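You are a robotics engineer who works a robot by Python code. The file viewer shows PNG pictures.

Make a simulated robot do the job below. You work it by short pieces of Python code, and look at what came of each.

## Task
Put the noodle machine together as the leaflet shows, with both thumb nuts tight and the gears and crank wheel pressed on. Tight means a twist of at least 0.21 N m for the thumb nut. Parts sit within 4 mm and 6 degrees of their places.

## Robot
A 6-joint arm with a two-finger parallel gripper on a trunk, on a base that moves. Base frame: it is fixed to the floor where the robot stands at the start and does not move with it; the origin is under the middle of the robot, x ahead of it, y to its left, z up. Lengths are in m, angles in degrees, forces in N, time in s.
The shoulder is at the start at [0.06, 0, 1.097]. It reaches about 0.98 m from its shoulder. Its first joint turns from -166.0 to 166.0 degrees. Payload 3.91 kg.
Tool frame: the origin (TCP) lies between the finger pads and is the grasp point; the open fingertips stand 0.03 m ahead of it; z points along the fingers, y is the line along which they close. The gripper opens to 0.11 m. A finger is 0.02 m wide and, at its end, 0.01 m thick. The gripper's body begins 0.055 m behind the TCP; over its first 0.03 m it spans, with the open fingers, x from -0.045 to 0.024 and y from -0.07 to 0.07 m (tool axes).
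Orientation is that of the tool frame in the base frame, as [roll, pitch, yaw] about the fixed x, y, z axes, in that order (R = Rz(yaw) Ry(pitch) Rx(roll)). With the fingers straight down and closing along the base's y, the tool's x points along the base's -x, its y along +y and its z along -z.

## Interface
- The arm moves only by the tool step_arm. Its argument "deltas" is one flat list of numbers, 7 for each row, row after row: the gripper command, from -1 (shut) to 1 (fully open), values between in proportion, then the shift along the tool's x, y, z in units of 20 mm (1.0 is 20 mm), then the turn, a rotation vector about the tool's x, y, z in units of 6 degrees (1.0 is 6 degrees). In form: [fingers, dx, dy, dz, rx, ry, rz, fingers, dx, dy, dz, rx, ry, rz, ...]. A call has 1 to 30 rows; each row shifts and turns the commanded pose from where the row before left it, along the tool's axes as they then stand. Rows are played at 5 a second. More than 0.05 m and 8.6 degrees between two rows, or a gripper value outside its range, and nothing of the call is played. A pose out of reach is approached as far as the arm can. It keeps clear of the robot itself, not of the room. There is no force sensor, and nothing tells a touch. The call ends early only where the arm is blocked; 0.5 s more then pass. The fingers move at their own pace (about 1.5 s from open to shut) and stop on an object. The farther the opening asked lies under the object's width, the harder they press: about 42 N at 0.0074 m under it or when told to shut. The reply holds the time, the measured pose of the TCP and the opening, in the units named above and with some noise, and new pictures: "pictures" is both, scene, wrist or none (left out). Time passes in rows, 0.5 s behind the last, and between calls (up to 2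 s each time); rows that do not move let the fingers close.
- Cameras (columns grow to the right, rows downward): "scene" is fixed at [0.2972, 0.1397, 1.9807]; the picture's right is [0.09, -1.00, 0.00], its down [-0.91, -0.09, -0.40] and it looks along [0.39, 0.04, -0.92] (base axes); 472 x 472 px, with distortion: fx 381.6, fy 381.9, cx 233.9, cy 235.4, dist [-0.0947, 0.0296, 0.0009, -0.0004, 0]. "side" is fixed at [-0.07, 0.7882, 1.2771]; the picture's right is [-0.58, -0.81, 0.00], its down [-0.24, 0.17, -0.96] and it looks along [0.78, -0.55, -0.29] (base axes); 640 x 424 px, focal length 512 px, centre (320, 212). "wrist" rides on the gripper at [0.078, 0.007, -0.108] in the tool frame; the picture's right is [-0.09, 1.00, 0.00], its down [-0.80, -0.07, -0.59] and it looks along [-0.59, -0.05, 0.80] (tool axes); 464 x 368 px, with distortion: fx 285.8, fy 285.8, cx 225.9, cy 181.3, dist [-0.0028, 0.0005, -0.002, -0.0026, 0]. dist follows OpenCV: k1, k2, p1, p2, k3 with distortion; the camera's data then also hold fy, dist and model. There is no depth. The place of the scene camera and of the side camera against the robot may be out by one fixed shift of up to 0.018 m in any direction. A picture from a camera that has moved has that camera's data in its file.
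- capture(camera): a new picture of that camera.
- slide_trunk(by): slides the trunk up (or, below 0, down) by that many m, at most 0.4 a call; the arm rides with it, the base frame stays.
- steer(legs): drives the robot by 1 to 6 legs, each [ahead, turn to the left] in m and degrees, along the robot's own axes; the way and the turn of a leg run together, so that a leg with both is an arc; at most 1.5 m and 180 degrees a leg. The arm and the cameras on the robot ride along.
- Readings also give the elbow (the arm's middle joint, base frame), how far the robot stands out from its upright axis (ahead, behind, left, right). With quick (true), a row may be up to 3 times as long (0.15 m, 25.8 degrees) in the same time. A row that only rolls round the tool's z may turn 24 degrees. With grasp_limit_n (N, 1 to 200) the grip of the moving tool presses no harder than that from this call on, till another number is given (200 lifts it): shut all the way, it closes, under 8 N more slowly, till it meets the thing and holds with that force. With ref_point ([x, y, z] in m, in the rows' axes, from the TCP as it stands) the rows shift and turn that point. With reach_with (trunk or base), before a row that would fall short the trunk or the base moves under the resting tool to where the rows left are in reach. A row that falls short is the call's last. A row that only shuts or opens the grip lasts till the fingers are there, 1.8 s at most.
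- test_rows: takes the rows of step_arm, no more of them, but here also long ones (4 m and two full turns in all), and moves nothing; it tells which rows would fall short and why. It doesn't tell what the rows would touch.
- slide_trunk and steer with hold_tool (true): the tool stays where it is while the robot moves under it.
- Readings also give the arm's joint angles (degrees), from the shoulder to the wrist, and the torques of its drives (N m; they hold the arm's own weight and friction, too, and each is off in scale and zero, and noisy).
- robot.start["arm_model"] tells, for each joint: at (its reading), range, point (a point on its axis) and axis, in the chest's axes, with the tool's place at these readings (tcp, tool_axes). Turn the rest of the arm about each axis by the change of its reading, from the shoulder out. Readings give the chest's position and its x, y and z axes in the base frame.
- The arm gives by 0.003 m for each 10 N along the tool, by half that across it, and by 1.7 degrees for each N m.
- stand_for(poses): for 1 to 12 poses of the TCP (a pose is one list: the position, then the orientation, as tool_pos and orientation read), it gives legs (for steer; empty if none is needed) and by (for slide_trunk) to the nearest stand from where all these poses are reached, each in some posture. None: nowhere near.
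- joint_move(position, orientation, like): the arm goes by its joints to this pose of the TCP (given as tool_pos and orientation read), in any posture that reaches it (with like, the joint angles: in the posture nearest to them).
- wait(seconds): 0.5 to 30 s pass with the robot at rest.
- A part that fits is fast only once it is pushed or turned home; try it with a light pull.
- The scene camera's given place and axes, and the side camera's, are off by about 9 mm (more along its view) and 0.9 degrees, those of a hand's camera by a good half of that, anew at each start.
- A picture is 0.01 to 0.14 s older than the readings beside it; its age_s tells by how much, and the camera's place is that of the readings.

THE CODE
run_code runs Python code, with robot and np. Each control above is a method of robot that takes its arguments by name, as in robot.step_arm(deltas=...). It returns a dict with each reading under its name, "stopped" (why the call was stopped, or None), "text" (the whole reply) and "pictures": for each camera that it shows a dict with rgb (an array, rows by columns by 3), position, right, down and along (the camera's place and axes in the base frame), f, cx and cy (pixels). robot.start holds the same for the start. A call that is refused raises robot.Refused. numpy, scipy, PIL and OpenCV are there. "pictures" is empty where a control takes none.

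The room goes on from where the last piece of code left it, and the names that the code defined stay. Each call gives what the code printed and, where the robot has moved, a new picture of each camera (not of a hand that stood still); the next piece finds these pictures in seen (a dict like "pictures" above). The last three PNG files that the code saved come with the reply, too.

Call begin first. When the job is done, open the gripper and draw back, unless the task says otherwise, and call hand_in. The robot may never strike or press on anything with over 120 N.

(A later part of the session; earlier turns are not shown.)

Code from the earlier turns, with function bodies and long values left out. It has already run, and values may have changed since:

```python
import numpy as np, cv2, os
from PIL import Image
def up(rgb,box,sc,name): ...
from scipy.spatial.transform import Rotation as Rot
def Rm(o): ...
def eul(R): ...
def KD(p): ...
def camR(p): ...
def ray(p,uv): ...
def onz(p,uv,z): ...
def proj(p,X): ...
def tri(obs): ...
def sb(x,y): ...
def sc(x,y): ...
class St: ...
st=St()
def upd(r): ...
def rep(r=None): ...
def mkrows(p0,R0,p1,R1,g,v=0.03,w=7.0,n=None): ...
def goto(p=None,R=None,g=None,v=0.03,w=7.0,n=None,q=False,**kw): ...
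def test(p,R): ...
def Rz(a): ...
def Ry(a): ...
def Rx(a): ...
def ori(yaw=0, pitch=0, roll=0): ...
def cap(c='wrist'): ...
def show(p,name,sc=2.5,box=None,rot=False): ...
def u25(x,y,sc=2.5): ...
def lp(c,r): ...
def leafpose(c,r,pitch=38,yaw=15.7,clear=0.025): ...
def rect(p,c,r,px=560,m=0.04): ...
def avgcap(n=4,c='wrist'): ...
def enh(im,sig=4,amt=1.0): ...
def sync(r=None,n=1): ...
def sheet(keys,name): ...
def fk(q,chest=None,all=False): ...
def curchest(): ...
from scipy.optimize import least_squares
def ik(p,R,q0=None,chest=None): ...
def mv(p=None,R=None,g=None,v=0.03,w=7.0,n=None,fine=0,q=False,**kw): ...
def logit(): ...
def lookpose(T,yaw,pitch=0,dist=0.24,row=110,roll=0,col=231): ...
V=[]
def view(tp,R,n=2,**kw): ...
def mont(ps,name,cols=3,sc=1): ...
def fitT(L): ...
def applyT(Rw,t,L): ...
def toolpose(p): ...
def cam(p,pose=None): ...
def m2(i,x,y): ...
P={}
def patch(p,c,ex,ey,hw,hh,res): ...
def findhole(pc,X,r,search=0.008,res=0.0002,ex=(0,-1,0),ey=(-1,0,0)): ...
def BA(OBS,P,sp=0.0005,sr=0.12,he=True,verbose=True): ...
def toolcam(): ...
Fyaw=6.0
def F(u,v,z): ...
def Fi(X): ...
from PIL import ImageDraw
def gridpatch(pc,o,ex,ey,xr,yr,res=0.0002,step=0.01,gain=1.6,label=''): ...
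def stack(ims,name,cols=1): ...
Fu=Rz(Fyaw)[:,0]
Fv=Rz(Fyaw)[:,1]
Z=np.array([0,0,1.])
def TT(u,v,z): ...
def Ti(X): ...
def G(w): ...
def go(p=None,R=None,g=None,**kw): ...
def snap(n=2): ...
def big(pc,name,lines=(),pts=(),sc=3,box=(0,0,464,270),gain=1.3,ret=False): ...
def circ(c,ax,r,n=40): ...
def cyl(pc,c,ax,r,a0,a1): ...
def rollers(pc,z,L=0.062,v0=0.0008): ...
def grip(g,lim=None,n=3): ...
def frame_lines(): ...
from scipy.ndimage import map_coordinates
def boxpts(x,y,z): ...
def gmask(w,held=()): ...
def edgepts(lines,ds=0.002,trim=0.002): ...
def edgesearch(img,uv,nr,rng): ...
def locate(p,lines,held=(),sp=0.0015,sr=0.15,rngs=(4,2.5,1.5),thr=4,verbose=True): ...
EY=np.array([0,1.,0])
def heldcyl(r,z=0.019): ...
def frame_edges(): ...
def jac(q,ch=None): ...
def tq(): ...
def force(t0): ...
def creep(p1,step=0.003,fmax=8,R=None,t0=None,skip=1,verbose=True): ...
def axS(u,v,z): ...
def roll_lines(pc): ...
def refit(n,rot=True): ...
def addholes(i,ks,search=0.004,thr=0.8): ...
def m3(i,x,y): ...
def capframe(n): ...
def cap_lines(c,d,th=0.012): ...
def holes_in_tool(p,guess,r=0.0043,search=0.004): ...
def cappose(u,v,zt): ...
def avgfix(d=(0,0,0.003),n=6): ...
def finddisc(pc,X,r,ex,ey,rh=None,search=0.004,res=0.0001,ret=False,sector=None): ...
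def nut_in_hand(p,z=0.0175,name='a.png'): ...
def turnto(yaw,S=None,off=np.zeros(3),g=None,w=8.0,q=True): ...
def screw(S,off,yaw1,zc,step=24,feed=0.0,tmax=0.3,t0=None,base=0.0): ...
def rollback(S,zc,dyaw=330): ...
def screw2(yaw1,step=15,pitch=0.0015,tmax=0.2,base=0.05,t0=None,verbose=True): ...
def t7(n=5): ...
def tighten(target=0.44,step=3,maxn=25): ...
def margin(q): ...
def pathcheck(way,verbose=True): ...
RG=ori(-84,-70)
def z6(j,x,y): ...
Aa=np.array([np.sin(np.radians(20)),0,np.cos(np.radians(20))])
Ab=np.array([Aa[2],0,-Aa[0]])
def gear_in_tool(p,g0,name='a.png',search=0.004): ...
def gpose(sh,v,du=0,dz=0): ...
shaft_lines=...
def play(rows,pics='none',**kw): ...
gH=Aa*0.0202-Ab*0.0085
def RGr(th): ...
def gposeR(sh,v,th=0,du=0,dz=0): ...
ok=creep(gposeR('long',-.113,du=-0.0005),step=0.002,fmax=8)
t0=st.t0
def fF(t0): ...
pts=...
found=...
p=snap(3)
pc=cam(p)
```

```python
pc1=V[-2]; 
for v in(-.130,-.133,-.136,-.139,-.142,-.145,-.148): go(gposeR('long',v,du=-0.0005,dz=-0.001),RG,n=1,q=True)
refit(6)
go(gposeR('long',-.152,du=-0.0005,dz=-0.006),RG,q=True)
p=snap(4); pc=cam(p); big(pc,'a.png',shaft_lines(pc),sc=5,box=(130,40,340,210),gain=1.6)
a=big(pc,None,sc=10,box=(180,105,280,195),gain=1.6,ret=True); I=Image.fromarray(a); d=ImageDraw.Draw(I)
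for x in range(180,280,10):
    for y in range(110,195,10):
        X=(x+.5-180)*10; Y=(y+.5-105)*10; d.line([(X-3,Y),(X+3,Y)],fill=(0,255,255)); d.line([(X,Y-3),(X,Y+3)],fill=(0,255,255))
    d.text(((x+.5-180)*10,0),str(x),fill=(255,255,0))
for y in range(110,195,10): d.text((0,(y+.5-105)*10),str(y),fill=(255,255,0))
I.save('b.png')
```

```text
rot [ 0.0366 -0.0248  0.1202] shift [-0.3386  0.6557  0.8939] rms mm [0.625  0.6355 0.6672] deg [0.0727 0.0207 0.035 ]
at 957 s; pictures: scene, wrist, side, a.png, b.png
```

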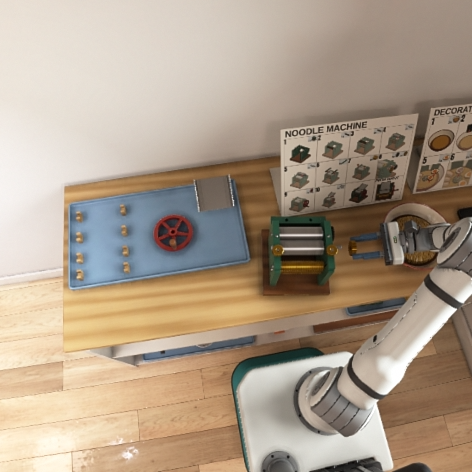

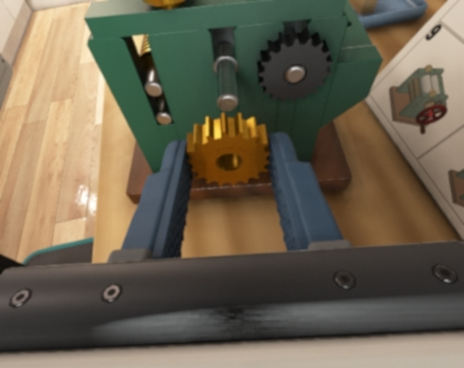

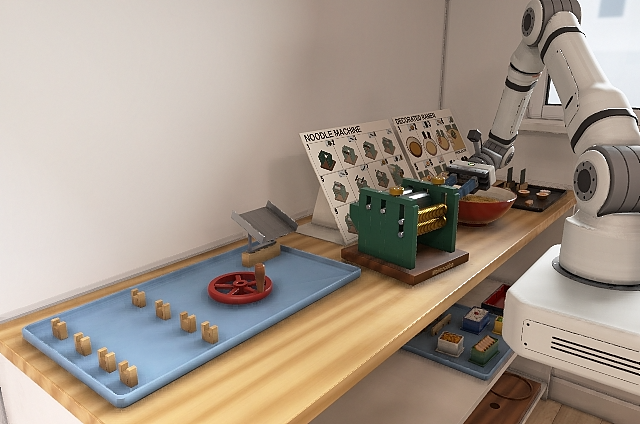

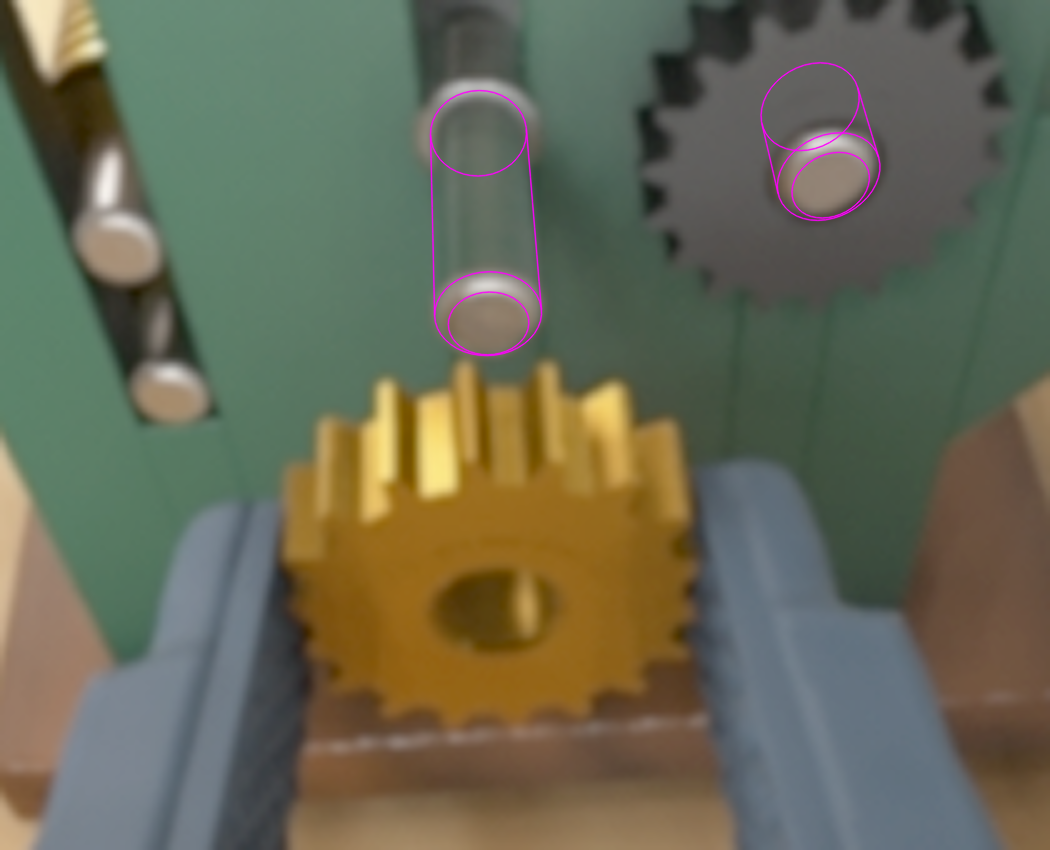

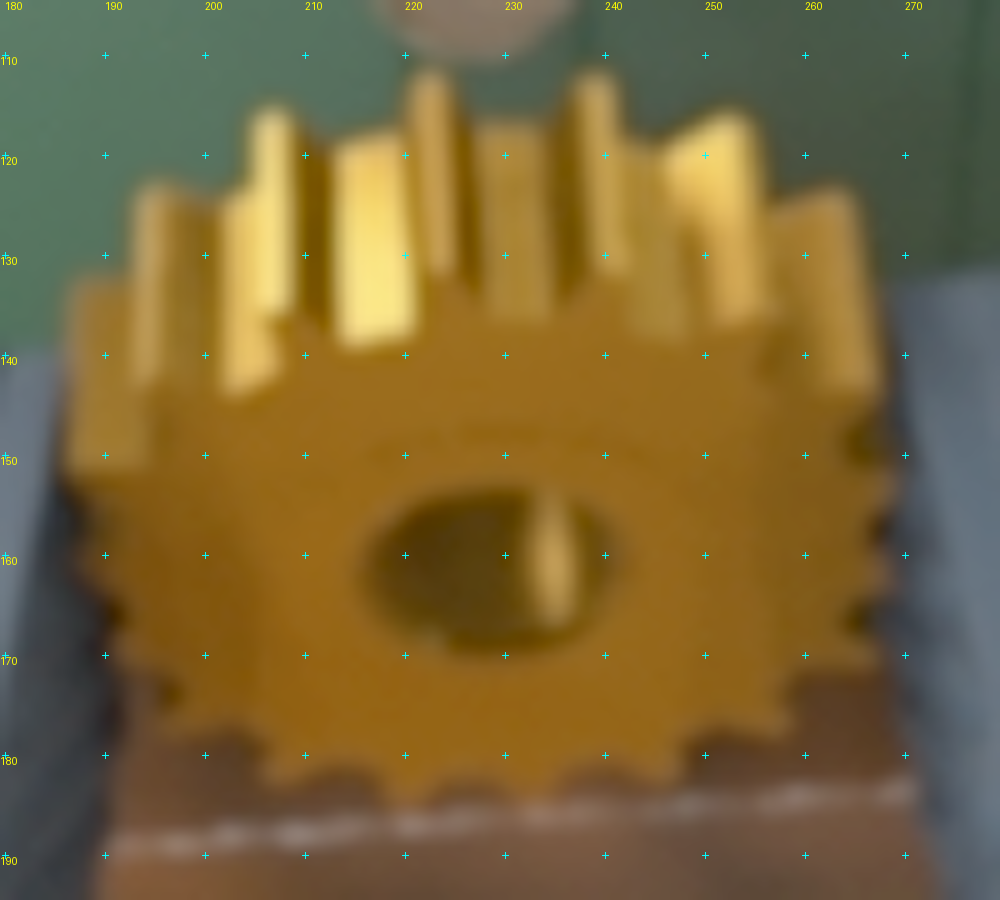

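```python
cv=lambda X,Y:(180+X/10-.5,105+Y/10-.5)
obs=[(0,1,430,72),(1,1,597,72),(-1,1,272,108),(2,1,735,112),(-2,1,155,183),(3,1,840,187),
(0,0,440,275),(1,0,612,272),(-1,0,275,315),(2,0,755,320),(-2,0,145,385),(3,0,868,390),(6,0,868,665),(7,0,783,735),(8,0,672,780),(9,0,545,805),(10,0,405,808),(11,0,272,783),(12,0,168,735)]
tc=dict(toolcam(),rgb=p['rgb'])
def model(x,a):
    b,y,ph,tb,ty,r_,th=x
    Rr=Rot.from_rotvec(EY*tb+Ab*ty).as_matrix(); c=Aa*a+Ab*b+EY*y
    return c,Rr,np.array([c+Rr@(r_*(np.cos(ph+k*np.pi/9)*Ab+np.sin(ph+k*np.pi/9)*EY)+Aa*th*i) for k,i,_,_ in obs])
UV=np.array([cv(o[2],o[3]) for o in obs])
for a in(0.0185,0.0202,0.022):
    o=least_squares(lambda x:(proj(tc,model(x,a)[2])-UV).ravel(),[-.0085,0,0,0,0,.022,.011],x_scale=[.001,.001,.05,.05,.05,.001,.001])
    x=o.x; c,Rr,_=model(x,a); ci=c+Rr@Aa*x[6]
    print('a',a,'b,y',np.round(x[:2]*1e3,2),'ph,tilt',np.round(np.degrees(x[2:5]),1),'r,th',np.round(x[5:]*1e3,2),'rms',np.sqrt(np.mean(o.fun**2)).round(2),'inner a,b,y',np.round([ci@Aa*1e3,ci@Ab*1e3,ci[1]*1e3],2),'px',proj(tc,[c,ci]).round(1))
# shaft end in this picture
print(finddisc(pc,P['long']+Fv*0.0015,0.006,Fu,Z), Fi(finddisc(pc,P['long']+Fv*0.0015,0.006,Fu,Z)[0]))
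```

```text
a 0.0185 b,y [-6.73 -0.13] ph,tilt [-2.6 -0.3  0.1] r,th [21.8  12.95] rms 0.29 inner a,b,y [31.45 -6.81 -0.16] px [[228.9 162. ]
 [227.9 142.4]]
a 0.0202 b,y [-8.97 -0.22] ph,tilt [-2.6 -0.3  0.1] r,th [22.23 13.21] rms 0.29 inner a,b,y [33.41 -9.05 -0.24] px [[228.9 162. ]
 [227.9 142.4]]
a 0.022 b,y [-11.34  -0.31] ph,tilt [-2.6 -0.3  0.1] r,th [22.68 13.48] rms 0.29 inner a,b,y [ 35.48 -11.42  -0.33] px [[228.9 162. ]
 [227.9 142.4]]
(array([ 0.7056, -0.1156,  0.9854]), np.float64(0.005154568449473588), 84, 0.8077660857316449) [-0.0887 -0.1156  0.9854]
at 957 s; pictures: none, as the robot has not moved
```

```python
go(gposeR('long',-.14,du=-0.0004,dz=-0.0025),RG,q=True)
go(gposeR('long',-.135,du=-0.0004,dz=-0.0025),RG,q=True)
ok=creep(gposeR('long',-.115,du=-0.0004,dz=-0.0025),step=0.002,fmax=8)
print(ok)
p=snap(3); h=gear_in_tool(p,gH,None); pc=cam(p); big(pc,'a.png',shaft_lines(pc),sc=5,box=(130,40,340,210),gain=1.6)
```

```text
cmd [ -88.3 -153.2  992.8] meas-cmd [ 0.7  0.2 -0.9] F [0. 0. 0.] M [0. 0. 0.] w 0.0398
cmd [ -88.3 -151.2  992.8] meas-cmd [ 1.5  1.5 -0.7] F [-0.3  0.5  0. ] M [-0.06 -0.08 -0.08] w 0.0398
cmd [ -88.3 -149.2  992.8] meas-cmd [-0.9  1.2 -0.1] F [ 1.  -0.1 -1.6] M [ 0.27 -0.01  0.15] w 0.0398
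cmd [ -88.3 -147.2  992.8] meas-cmd [ 1.1 -0.2  0.7] F [-0.3  0.7 -0.3] M [ 0.01  0.01 -0.05] w 0.0398
cmd [ -88.3 -145.2  992.8] meas-cmd [-0.1  0.6  0. ] F [-1.1  0.7 -0.2] M [-0.05 -0.1  -0.22] w 0.0398
cmd [ -88.3 -143.2  992.8] meas-cmd [-0.   0.4  0. ] F [-0.8  0.6  0.3] M [-0.12 -0.01 -0.1 ] w 0.0398
cmd [ -88.3 -141.2  992.8] meas-cmd [-1.1 -0.2 -0.4] F [-2.3  0.1  0.3] M [ 0.15 -0.03 -0.05] w 0.0398
cmd [ -88.3 -139.2  992.8] meas-cmd [-0.5  0.5 -0.7] F [-1.1  0.2  0.1] M [ 0.01 -0.04 -0.17] w 0.0398
cmd [ -88.3 -137.2  992.8] meas-cmd [ 0.8  0.5 -0.2] F [-0.2  0.6  0.5] M [ 0.12 -0.06 -0.06] w 0.0398
cmd [ -88.3 -135.2  992.8] meas-cmd [-0.2 -0.1  0.2] F [-0.  1. -0.] M [ 0.09 -0.04 -0.02] w 0.0398
True
hole a,b,y mm [ 20.2  -11.14  -0.54] 0.45903975
at 964 s; pictures: scene, wrist, side, a.png
```

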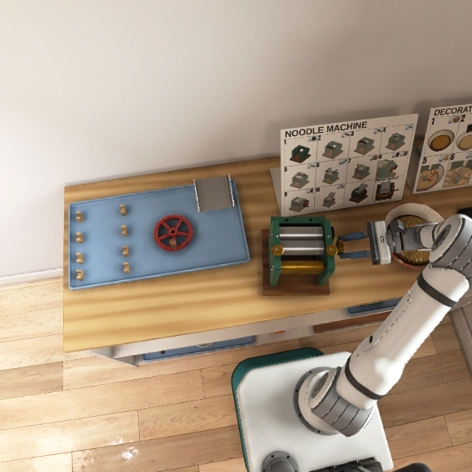

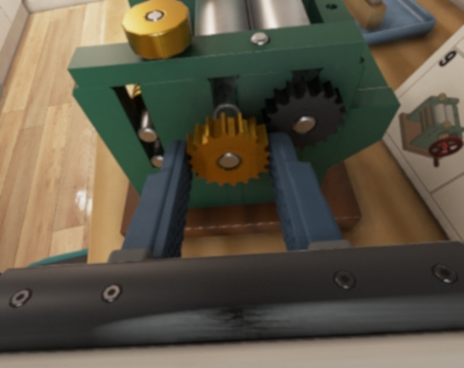

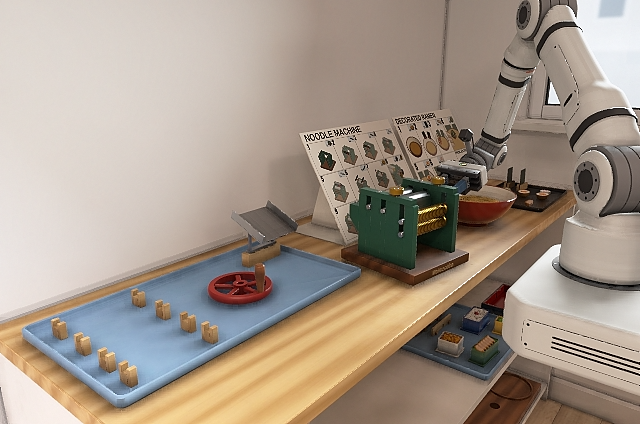

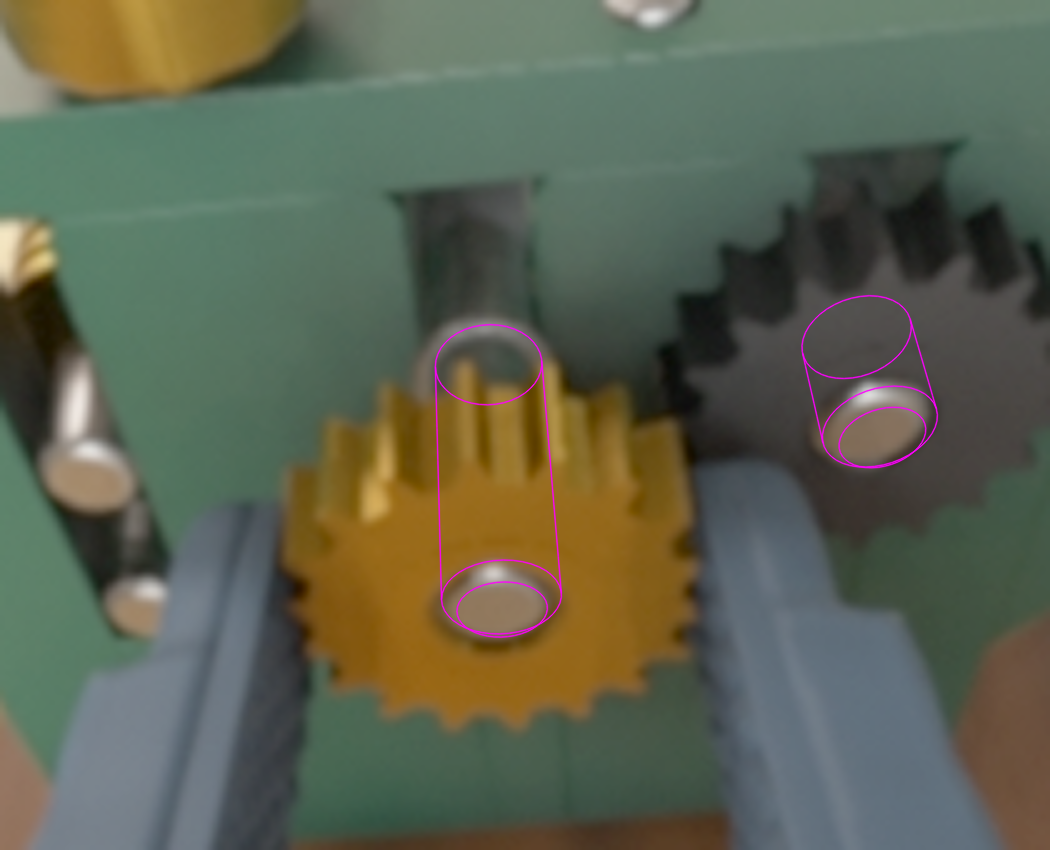

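```python
t0=st.t0
gH=Aa*0.0182-Ab*0.006
print(np.round(Fi(st.p+st.R@gH)*1e3,1))
go(gposeR('long',-.113,du=-0.0006),RG,n=2,q=True); print(np.round(fF(t0),1))
for th in np.arange(-7,-57,-7):
    go(gposeR('long',-.113,th,du=-0.0006),RGr(th),n=2,q=True)
    print(th,'lag',np.round((Fi(st.mp)-Fi(st.p))*1e3,1),st.last['width'],np.round(st.last['joint angles']))
p=snap(3); pc=cam(p); big(pc,'a.png',shaft_lines(pc),sc=5,box=(130,40,340,210),gain=1.6)
```

```text
[ -88.3 -117.   986.8]
[-1.3 -0.1 -0.6]
-7 lag [-0.6  0.3 -0.5] 0.0398 [ 45.  40.   0. 115.  52.  85.  14.]
-14 lag [ 1.6  0.5 -0.6] 0.0398 [ 46.  40.   0. 116.  54.  84.   6.]
-21 lag [0.2 0.1 0.5] 0.0398 [ 47.  40.   0. 117.  56.  84.  -2.]
-28 lag [ 0.3  0.4 -1.3] 0.0398 [ 47.  40.   0. 119.  58.  83. -10.]
-35 lag [-0.4  0.3 -1.1] 0.0398 [ 48.  40.   0. 120.  60.  84. -18.]
-42 lag [0.2 0.  0.8] 0.0398 [ 49.  40.   0. 121.  62.  84. -26.]
-49 lag [ 0.3 -0.   1.2] 0.0398 [ 49.  40.   0. 122.  64.  84. -34.]
-56 lag [-0.1  0.3 -0.6] 0.0398 [ 50.  41.   0. 122.  65.  86. -42.]
at 970 s; pictures: scene, wrist, side, a.png
```

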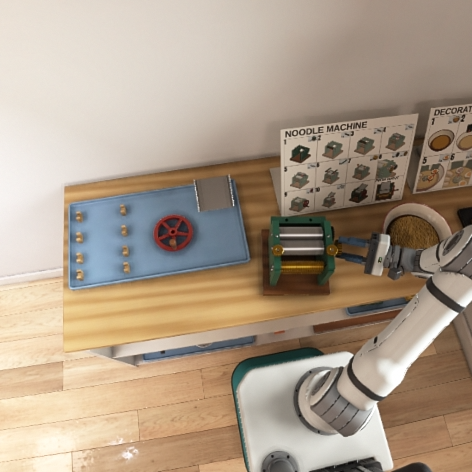

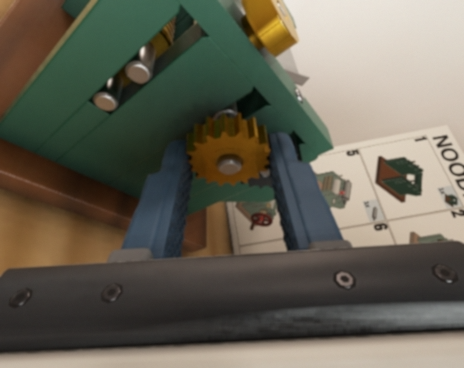

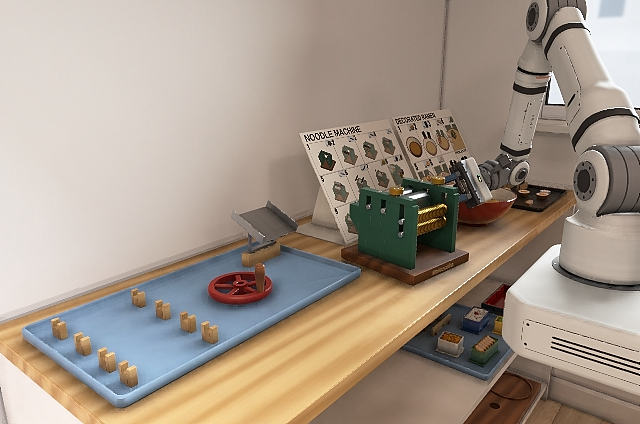

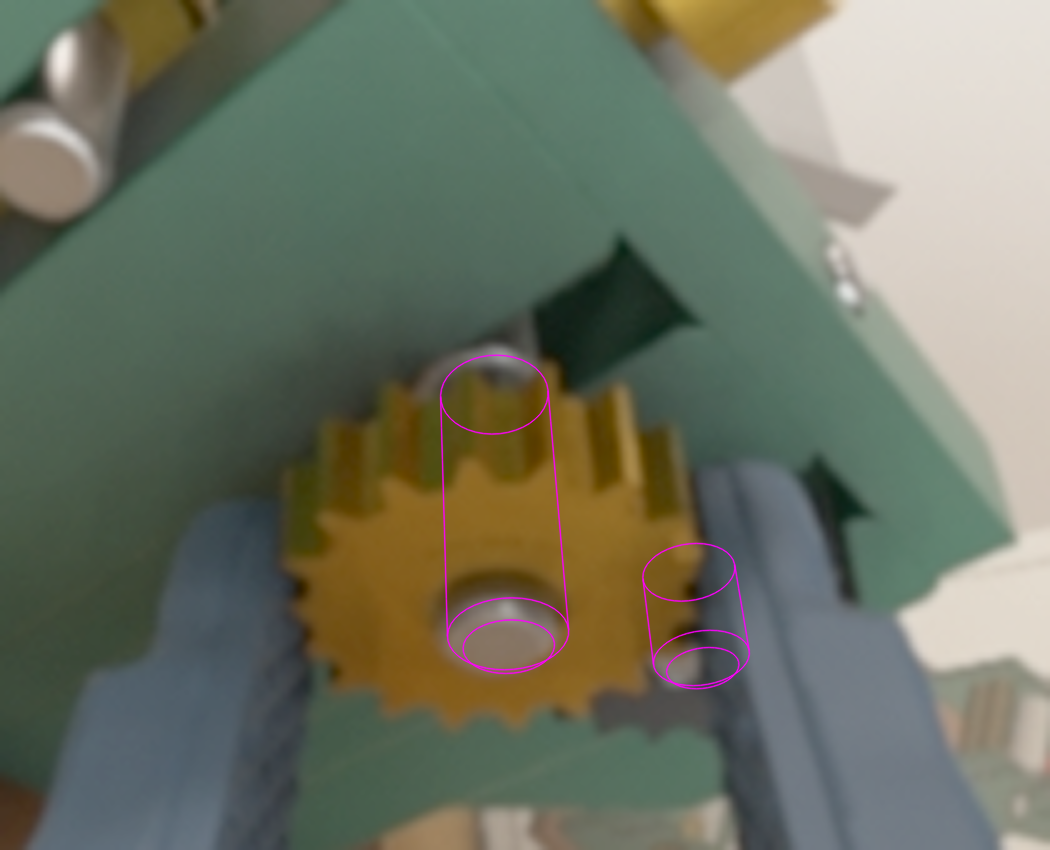

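```python
pv=cam(V[-3]); c=F(-.0468,-.095,.9866)
img=np.asarray(pv['rgb'],np.float32)
an=np.radians(np.arange(0,360,1.0))
X=c+0.0198*(np.cos(an)[:,None]*Fu+np.sin(an)[:,None]*Z); uv=proj(pv,X)
val=np.stack([map_coordinates(img[...,k],[uv[:,1],uv[:,0]],order=1) for k in range(3)],1)
red=val[:,0]-0.6*val[:,1]
for lo,hi in((20,160),(100,200),(200,340)):
    m=(np.degrees(an)>=lo)&(np.degrees(an)<hi); z=((red[m]-red[m].mean())*np.exp(1j*18*an[m])).sum(); print(lo,hi,'tooth phase',np.degrees(np.angle(z))/18%20,abs(z)/m.sum())
Image.fromarray(gridpatch(pv,c,Fu,Z,(-.03,.03),(.03,-.03),res=0.0001,gain=2)).save('a.png')
```

```text
20 160 tooth phase 14.96407640278742 4.643852792983543
100 200 tooth phase 15.593664967214048 4.1750557288470755
200 340 tooth phase 14.344189868989066 2.6478294319027373
at 970 s; pictures: a.png
```

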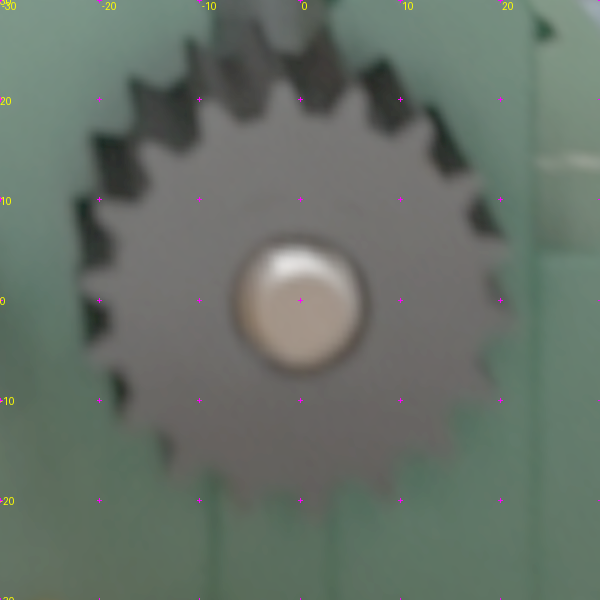

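```python
TH=-62.4
go(gposeR('long',-.113,TH,du=-0.0006),RGr(TH),n=2,q=True)
ok=creep(gposeR('long',-.088,TH,du=-0.0006),step=0.002,fmax=18)
print(ok,np.round(Fi(st.p+st.R@gH)*1e3,1),np.round(Fi(st.mp+st.mR@gH)*1e3,1))
p=snap(3); pc=cam(p); big(pc,'a.png',shaft_lines(pc),sc=5,box=(130,60,340,230),gain=1.8)
```

```text
cmd [ -93.9 -129.3  989.6] meas-cmd [-0.4  0.7 -0.8] F [0. 0. 0.] M [0. 0. 0.] w 0.0398
cmd [ -93.9 -127.4  989.6] meas-cmd [-1.6 -0.1  0.4] F [0.2 1.9 3.1] M [-0.26  0.07 -0.24] w 0.0398
cmd [ -93.9 -125.4  989.6] meas-cmd [-2.   1.3 -0.8] F [0.1 0.5 1.6] M [-0.07  0.08  0.03] w 0.0398
cmd [ -93.9 -123.5  989.6] meas-cmd [-0.5 -0.3 -1.5] F [ 1.3  0.  -0.8] M [ 0.12 -0.05 -0.04] w 0.0398
cmd [ -93.9 -121.6  989.6] meas-cmd [-0.6  0.9 -0.9] F [0.6 0.7 0.3] M [-0.25  0.11 -0.18] w 0.0398
cmd [ -93.9 -119.7  989.6] meas-cmd [-0.1  0.7 -1.4] F [-0.3 -0.5 -0.6] M [0.03 0.01 0.1 ] w 0.0398
cmd [ -93.9 -117.7  989.6] meas-cmd [-2.3  0.9 -1.2] F [-0.3 -0.  -0.8] M [-0.02  0.01  0.05] w 0.0398
cmd [ -93.9 -115.8  989.6] meas-cmd [-0.6 -0.6 -1.5] F [ 0.6 -0.1 -1.1] M [-0.01 -0.02 -0.08] w 0.0398
cmd [ -93.9 -113.9  989.6] meas-cmd [-1.2  0.6 -0.3] F [-0.5  1.6  1.5] M [ 0.13 -0.04 -0.23] w 0.0398
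cmd [ -93.9 -112.   989.6] meas-cmd [-1.4 -1.  -1.3] F [-0.4  4.2  1.8] M [-0.14  0.02  0.08] w 0.0398
cmd [ -93.9 -110.   989.6] meas-cmd [-0.8 -2.9  0.1] F [ 1.6 10.5  4.2] M [-0.2   0.17 -0.01] w 0.0398
cmd [ -93.9 -108.1  989.6] meas-cmd [-0.6 -4.8 -0.3] F [ 1.3 10.6  2.3] M [ 0.12 -0.02 -0.01] w 0.0398
cmd [ -93.9 -106.2  989.6] meas-cmd [-0.9 -6.6 -0.2] F [-0.3 19.2  4.8] M [-0.13  0.03 -0.08] w 0.0398
contact
False [-88.5 -88.  986.8] [-89.3 -94.7 986.5]
at 978 s; pictures: scene, wrist, side, a.png
```

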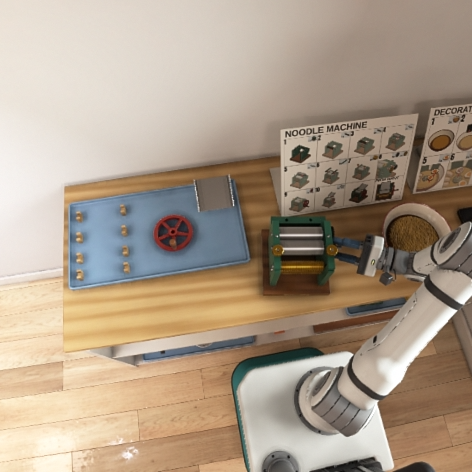

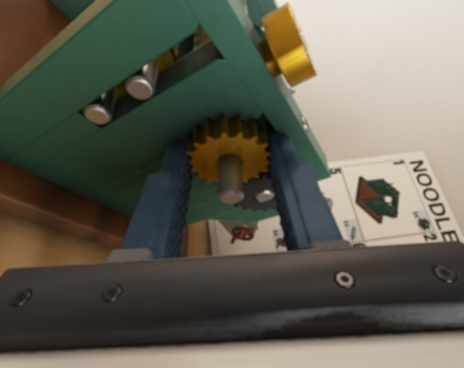

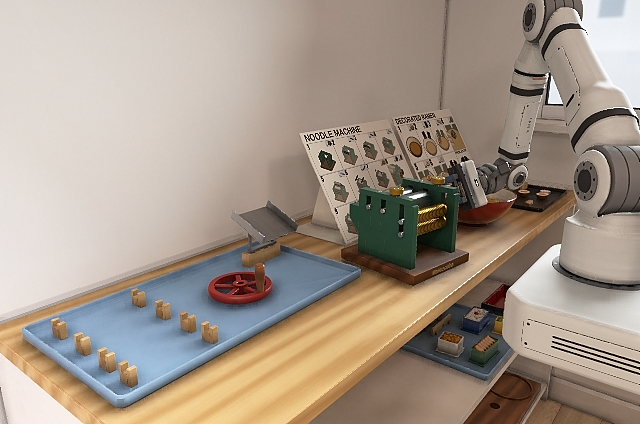

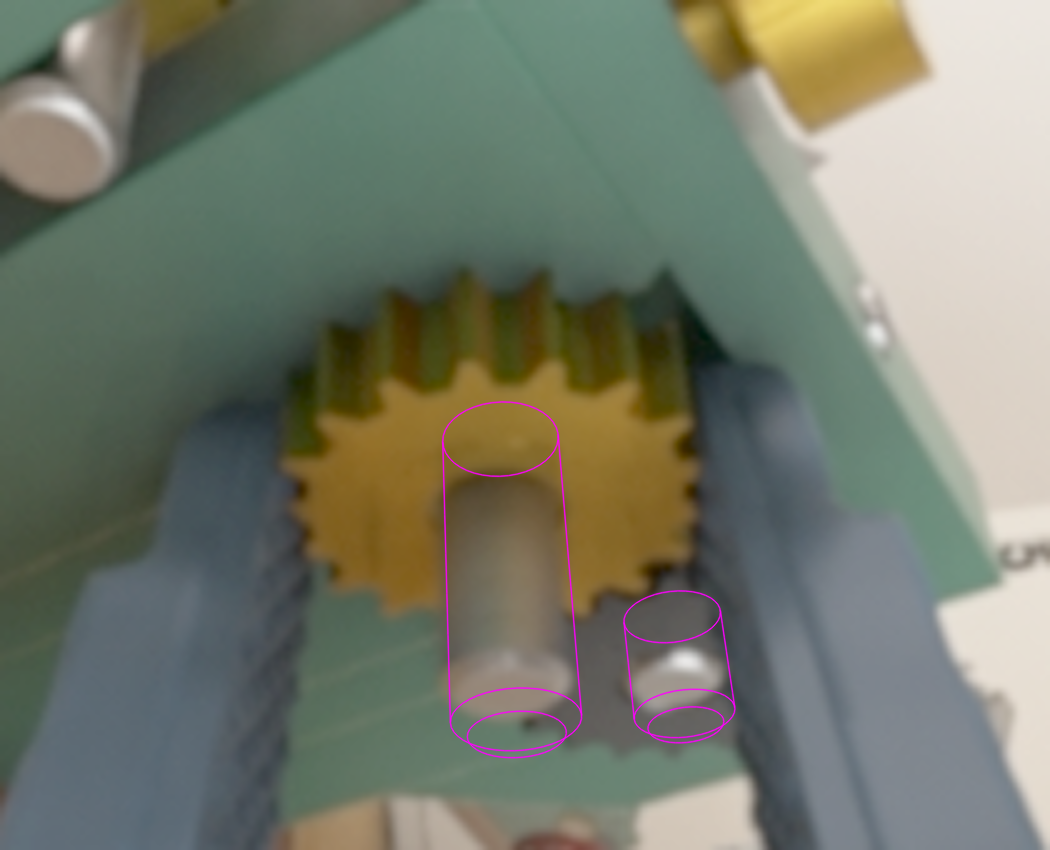

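```python
t0=st.t0
def stepv(v,th=TH):
    goto(gposeR('long',v,th,du=-0.0006),RGr(th),n=1,q=True); f=fF(t0)
    print('cmd v %.1f'%(v*1e3),'gear v',np.round(Fi(st.mp+st.mR@gH)*1e3,1),'fk',np.round(Fi(fk(st.last['joint angles'])[0]+st.R@gH)[1]*1e3,1),'F',np.round(f,1),st.last['width']); return f
for v in(-.086,-.0845,-.083):
    if stepv(v)[1]>28: break
robot.wait(seconds=0.5)
for v in(-.088,-.092,-.095,-.097,-.099,-.101,-.103,-.105):
    if stepv(v)[1]<-9: break
p=snap(3); pc=cam(p); big(pc,'a.png',sc=5,box=(130,60,340,230),gain=1.8)
```

```text
cmd v -86.0 gear v [-89.3 -94.7 986.6] fk -94.6 F [-0.  23.4  4.5] 0.0398
cmd v -84.5 gear v [-89.3 -94.6 986.6] fk -94.6 F [ 0.2 25.6  5.3] 0.0398
cmd v -83.0 gear v [-89.3 -93.2 984.8] fk -92.8 F [ 0.1 25.3  4.5] 0.0397
cmd v -88.0 gear v [-89.4 -93.1 984.7] fk -93.9 F [-1.5 13.3  0.4] 0.0394
cmd v -92.0 gear v [-89.4 -93.2 984.7] fk -93.7 F [-2.1  3.5  2.7] 0.0394
cmd v -95.0 gear v [-89.3 -93.2 984.7] fk -93.6 F [ 0.9 -1.5  3.1] 0.0394
cmd v -97.0 gear v [-89.4 -95.9 986.3] fk -95.6 F [ 0.6 -3.7 -0. ] 0.0394
cmd v -99.0 gear v [-88.6 -96.7 985.7] fk -97.0 F [ 0.  -6.1  1.8] 0.0394
cmd v -101.0 gear v [ -89.1 -101.5  986.1] fk -100.8 F [ 1.  -3.3  1.7] 0.0394
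cmd v -103.0 gear v [ -88.8 -102.2  986.2] fk -102.1 F [-0.2 -3.  -0.1] 0.0394
cmd v -105.0 gear v [ -88.9 -103.   985.8] fk -103.2 F [ 0.9 -5.4  2.8] 0.0394
at 984 s; pictures: scene, wrist, side, a.png
```

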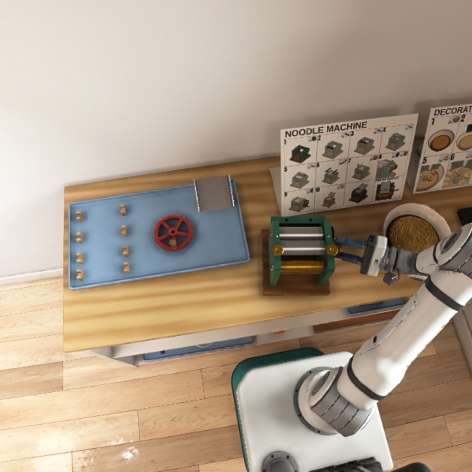

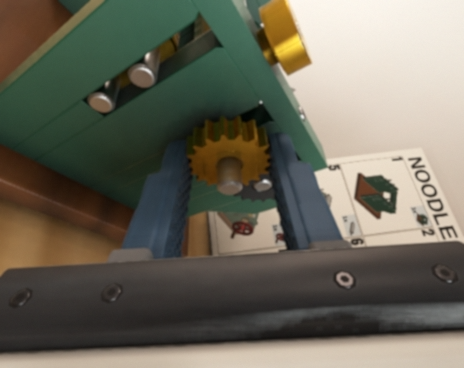

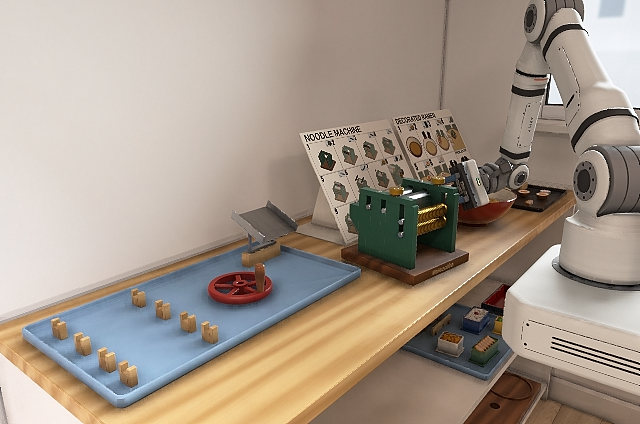

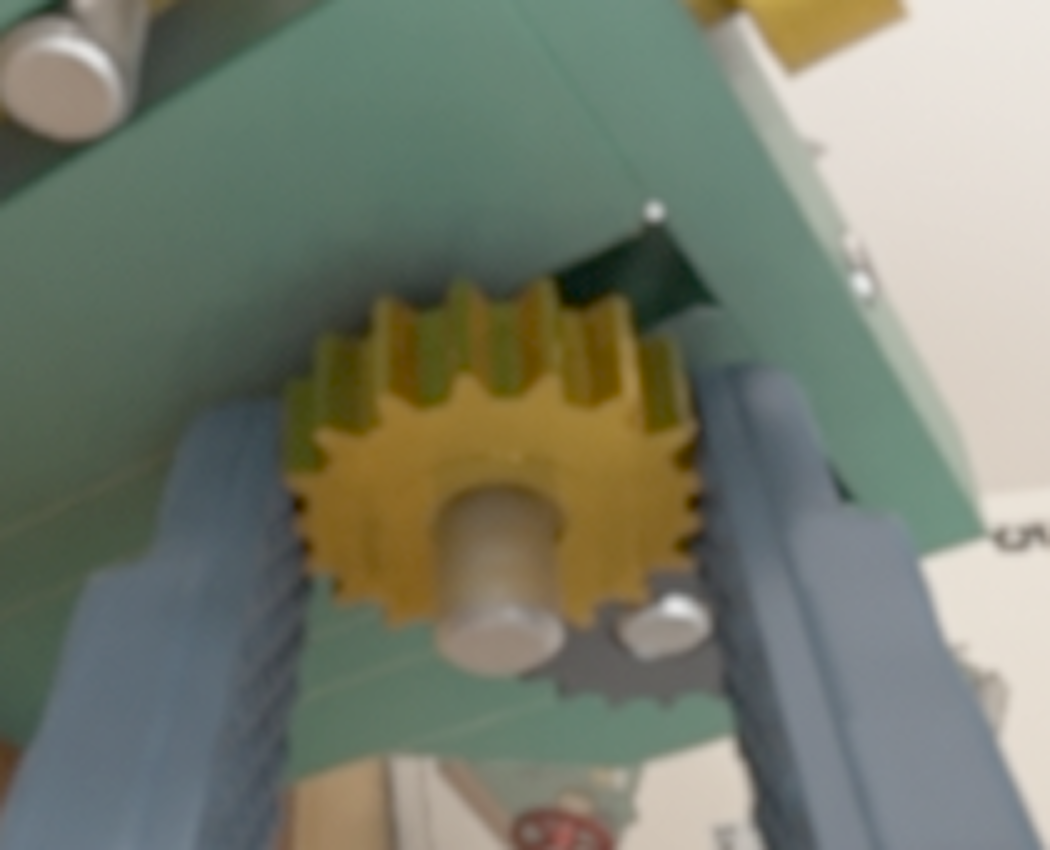

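```python
for v in(-.101,-.098,-.096,-.094,-.092,-.090):
    if stepv(v)[1]>8: break
stepv(-.0935)
grip(G(0.046),n=4)
pA=snap(3)
for v in(-.097,-.101,-.105,-.109,-.113): go(gposeR('long',v,TH,du=-0.0006),RGr(TH),n=1,q=True)
refit(5,rot=False)
tipL=Aa*0.0302-Ab*0.001
def tippose(v,th=TH): 
    s_=Fi(P['long']); return F(s_[0]-0.0006,v,s_[2])-RGr(th)@tipL
go(tippose(-.101),RGr(TH),n=2)
grip(G(0.016),n=6)
p=snap(3); pc=cam(p)
stack([big(cam(pA),None,sc=4,box=(130,60,340,230),gain=1.8,ret=True),big(pc,None,shaft_lines(pc),sc=4,box=(130,40,340,210),gain=1.8,ret=True)],'a.png',2)
```

```text
cmd v -101.0 gear v [ -89.6 -100.1  985.3] fk -100.8 F [-0.1  1.   0.2] 0.0394
cmd v -98.0 gear v [-89.4 -97.4 985.5] fk -98.6 F [0.6 1.  2.8] 0.0394
cmd v -96.0 gear v [-88.9 -96.3 985.8] fk -96.6 F [0.8 1.8 3.2] 0.0394
cmd v -94.0 gear v [-89.1 -95.  986.8] fk -93.5 F [0.1 1.5 1.8] 0.0394
cmd v -92.0 gear v [-89.1 -95.  986.8] fk -93.9 F [2.3 6.2 4.9] 0.0394
cmd v -90.0 gear v [-89.1 -94.9 986.9] fk -94.1 F [ 1.9 11.4  4.8] 0.0394
cmd v -93.5 gear v [-89.2 -95.  986.9] fk -93.5 F [ 0.8 -0.3  3.4] 0.0394
t 988.2 pos [0.6991, -0.1128, 0.9916] ori [99.9, -26.0, 163.6] w 0.046 err mm [-1.  -0.6  2. ] deg [ 0.3  0.1 -0.2] stop None
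shift [-0.1746 -0.0926  0.5275]
t 992.0 pos [0.707, -0.1307, 0.9858] ori [100.1, -26.0, 163.4] w 0.0464 err mm [ 0.4  0.4 -1.4] deg [ 0.1  0.2 -0.3] stop None
t 994.0 pos [0.7071, -0.1307, 0.9856] ori [100.1, -26.0, 163.4] w 0.016 err mm [ 0.5  0.4 -1.6] deg [ 0.1  0.2 -0.3] stop None
at 994 s; pictures: scene, wrist, side, a.png
```

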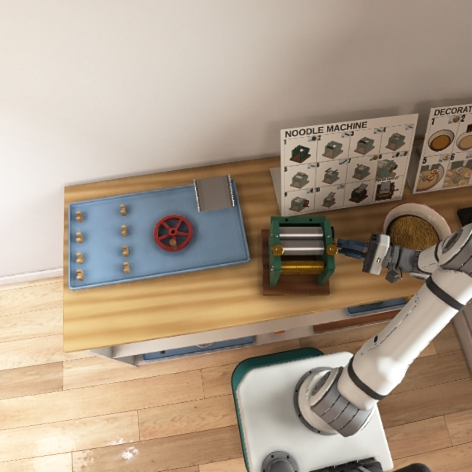

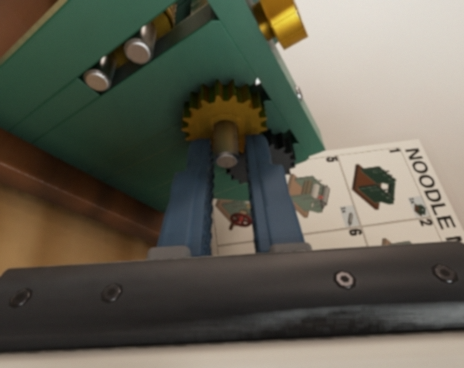

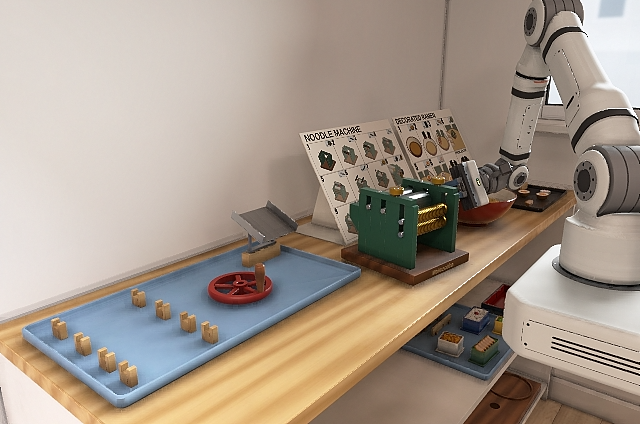

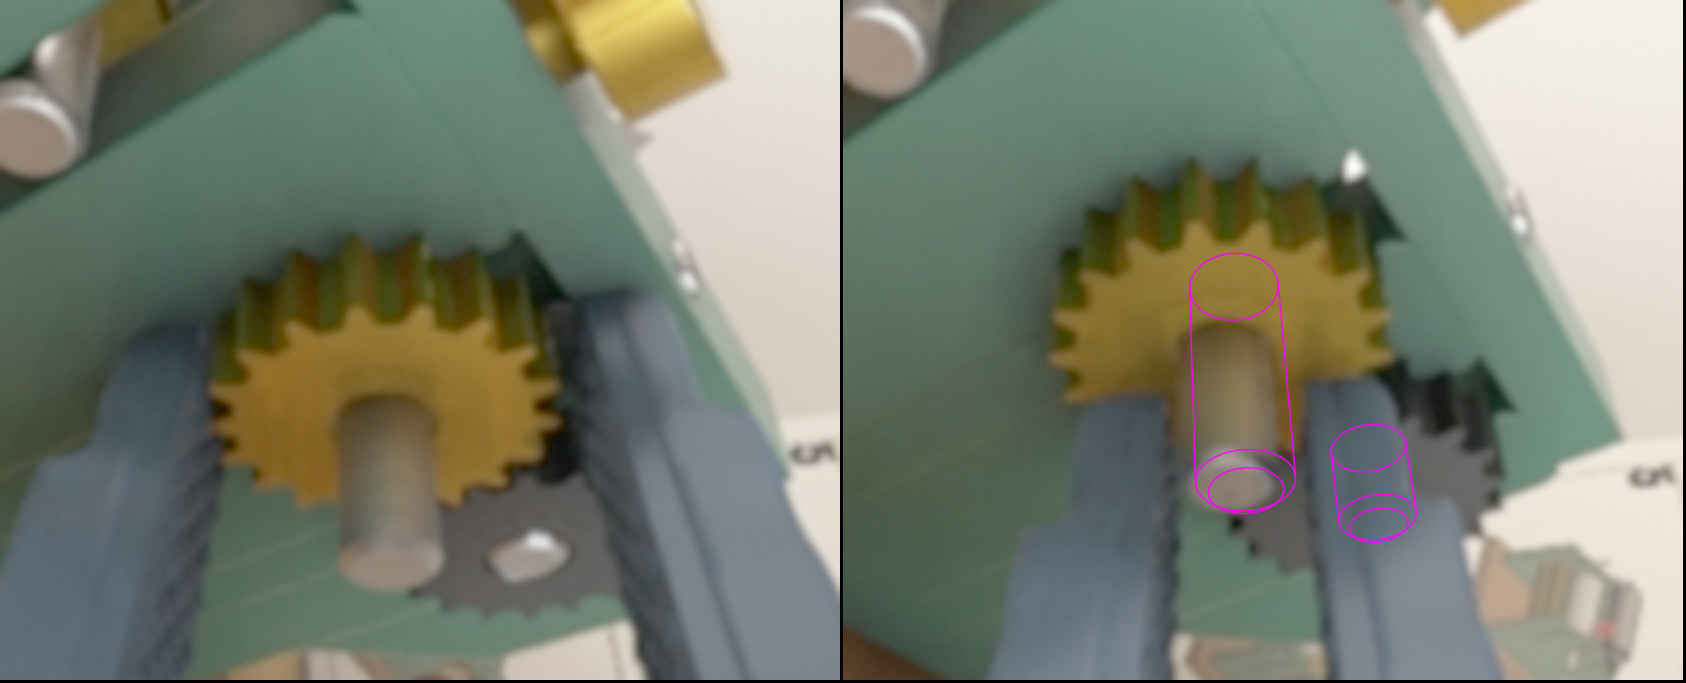

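```python
off=np.array([0,0,0.0012])
go(tippose(-.1005)+off,RGr(TH),n=1,q=True); go(tippose(-.099)+off,RGr(TH),n=1,q=True); t0=tq()
def stept(v):
    goto(tippose(v)+off,RGr(TH),n=1,q=True); f=fF(t0)
    print('cmd v %.1f'%(v*1e3),'tip',np.round(Fi(st.mp+st.mR@tipL)*1e3,1),'fk',np.round(Fi(fk(st.last['joint angles'])[0]+st.R@tipL)[1]*1e3,1),'F',np.round(f,1),st.last['width']); return f
ims=[]
for v in np.arange(-.097,-.0795,.002):
    f=stept(v)
    if len(ims)==0 and f[1]>4: ims.append(snap(2))
    if f[1]>33: break
ims.append(snap(2))
stack([big(cam(i),None,sc=4,box=(130,40,340,210),gain=1.8,ret=True) for i in ims],'a.png',2)
```

```text
cmd v -97.0 tip [-88.2 -97.9 986.7] fk -97.1 F [ 0.6  0.3 -0.8] 0.0165
cmd v -95.0 tip [-88.7 -95.2 988.1] fk -95.1 F [-0.  -1.2 -0.5] 0.0165
cmd v -93.0 tip [-88.6 -95.1 988.2] fk -94.9 F [1.9 7.  1.9] 0.0165
cmd v -91.0 tip [-88.6 -95.  988.1] fk -95.8 F [ 2.1  9.  -2. ] 0.0165
cmd v -89.0 tip [-88.6 -95.  988.2] fk -95.4 F [ 1.8 13.5 -0.6] 0.0164
cmd v -87.0 tip [-88.7 -94.9 988.2] fk -95.3 F [ 1.5 17.7 -0.3] 0.0164
cmd v -85.0 tip [-88.7 -94.9 988.2] fk -94.1 F [ 2.7 24.5  4.1] 0.0164
cmd v -83.0 tip [-88.9 -94.8 988.1] fk -94.2 F [ 2.5 26.8  4. ] 0.0164
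cmd v -81.0 tip [-88.8 -94.8 988.2] fk -95.0 F [ 2.3 31.6  3.9] 0.0164
at 999 s; pictures: scene, wrist, side, a.png
```

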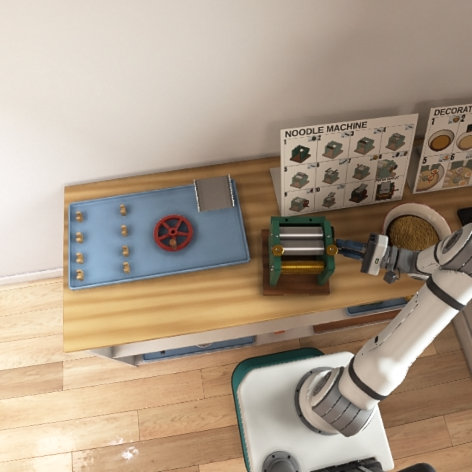

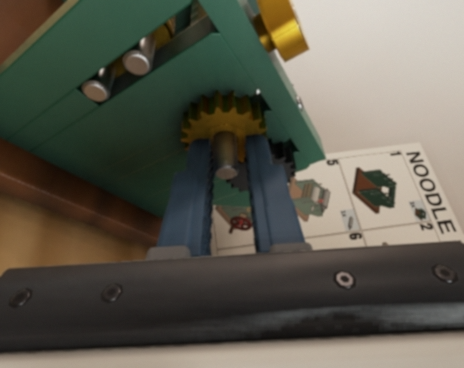

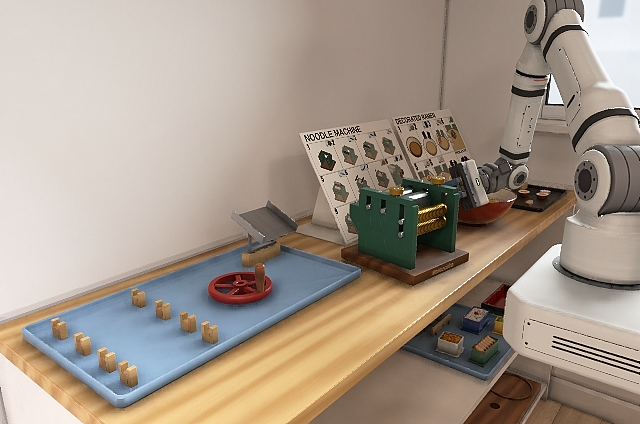

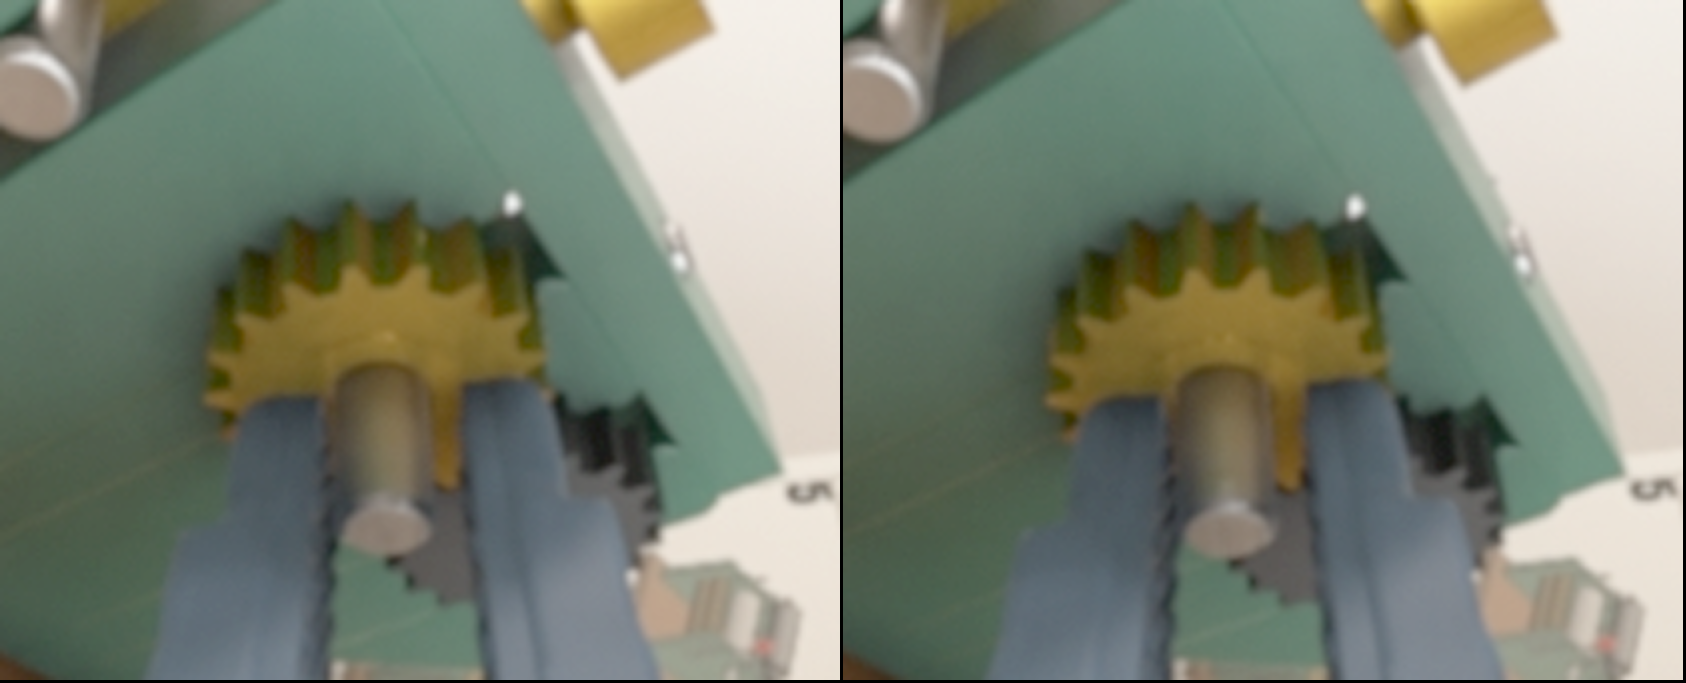

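```python
for v in(-.079,-.077):
    f=stept(v)
    if f[1]>39: break
robot.wait(seconds=0.6)
pB=snap(2)
for v in(-.085,-.093,-.098,-.101): stept(v)
grip(G(0.047),n=5)
gH=Aa*0.0195-Ab*0.006
go(gposeR('long',-.111,TH,du=-0.0006),RGr(TH),n=2,q=True)
ok=creep(gposeR('long',-.095,TH,du=-0.0006),step=0.004,fmax=6)
pC=snap(2)
stack([big(cam(i),None,sc=4,box=(130,40,340,210),gain=1.8,ret=True) for i in (pB,pC)],'a.png',2)
```

```text
cmd v -79.0 tip [-88.8 -94.8 988.2] fk -94.6 F [ 2.9 36.2  3.9] 0.0164
cmd v -77.0 tip [-88.9 -94.7 988.1] fk -93.4 F [-1.8 41.6  4.3] 0.0164
cmd v -85.0 tip [-88.9 -94.5 988. ] fk -95.9 F [ 0.6 24.7  1.6] 0.0164
cmd v -93.0 tip [-88.9 -94.7 988.2] fk -94.7 F [0.6 1.9 1. ] 0.0167
cmd v -98.0 tip [-89.3 -96.3 988.5] fk -96.1 F [ 0.8 -2.2 -0.3] 0.0165
cmd v -101.0 tip [ -91.5 -100.   987.1] fk -100.0 F [ 0.5 -1.4 -1.3] 0.0167
t 1004.2 pos [0.7036, -0.1304, 0.9873] ori [100.0, -26.0, 163.5] w 0.0475 err mm [-3.   0.7 -1.1] deg [ 0.2  0.1 -0.2] stop None
cmd [ -93.9 -126.5  989.6] meas-cmd [-0.6  1.7 -0.7] F [0. 0. 0.] M [0. 0. 0.] w 0.0475
cmd [ -93.9 -122.5  989.6] meas-cmd [-1.2  0.7  0.5] F [-0.6 -0.8  0.6] M [-0.03 -0.01 -0.01] w 0.0475
cmd [ -93.9 -118.5  989.6] meas-cmd [-1.8  1.5 -2.1] F [-0.7 -1.5  0.3] M [0.04 0.01 0.05] w 0.0475
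cmd [ -93.9 -114.5  989.6] meas-cmd [-1.1  0.8  0.8] F [-0.6 -1.1  0.2] M [ 0.04 -0.05 -0.03] w 0.0475
at 1007 s; pictures: scene, wrist, side, a.png
```

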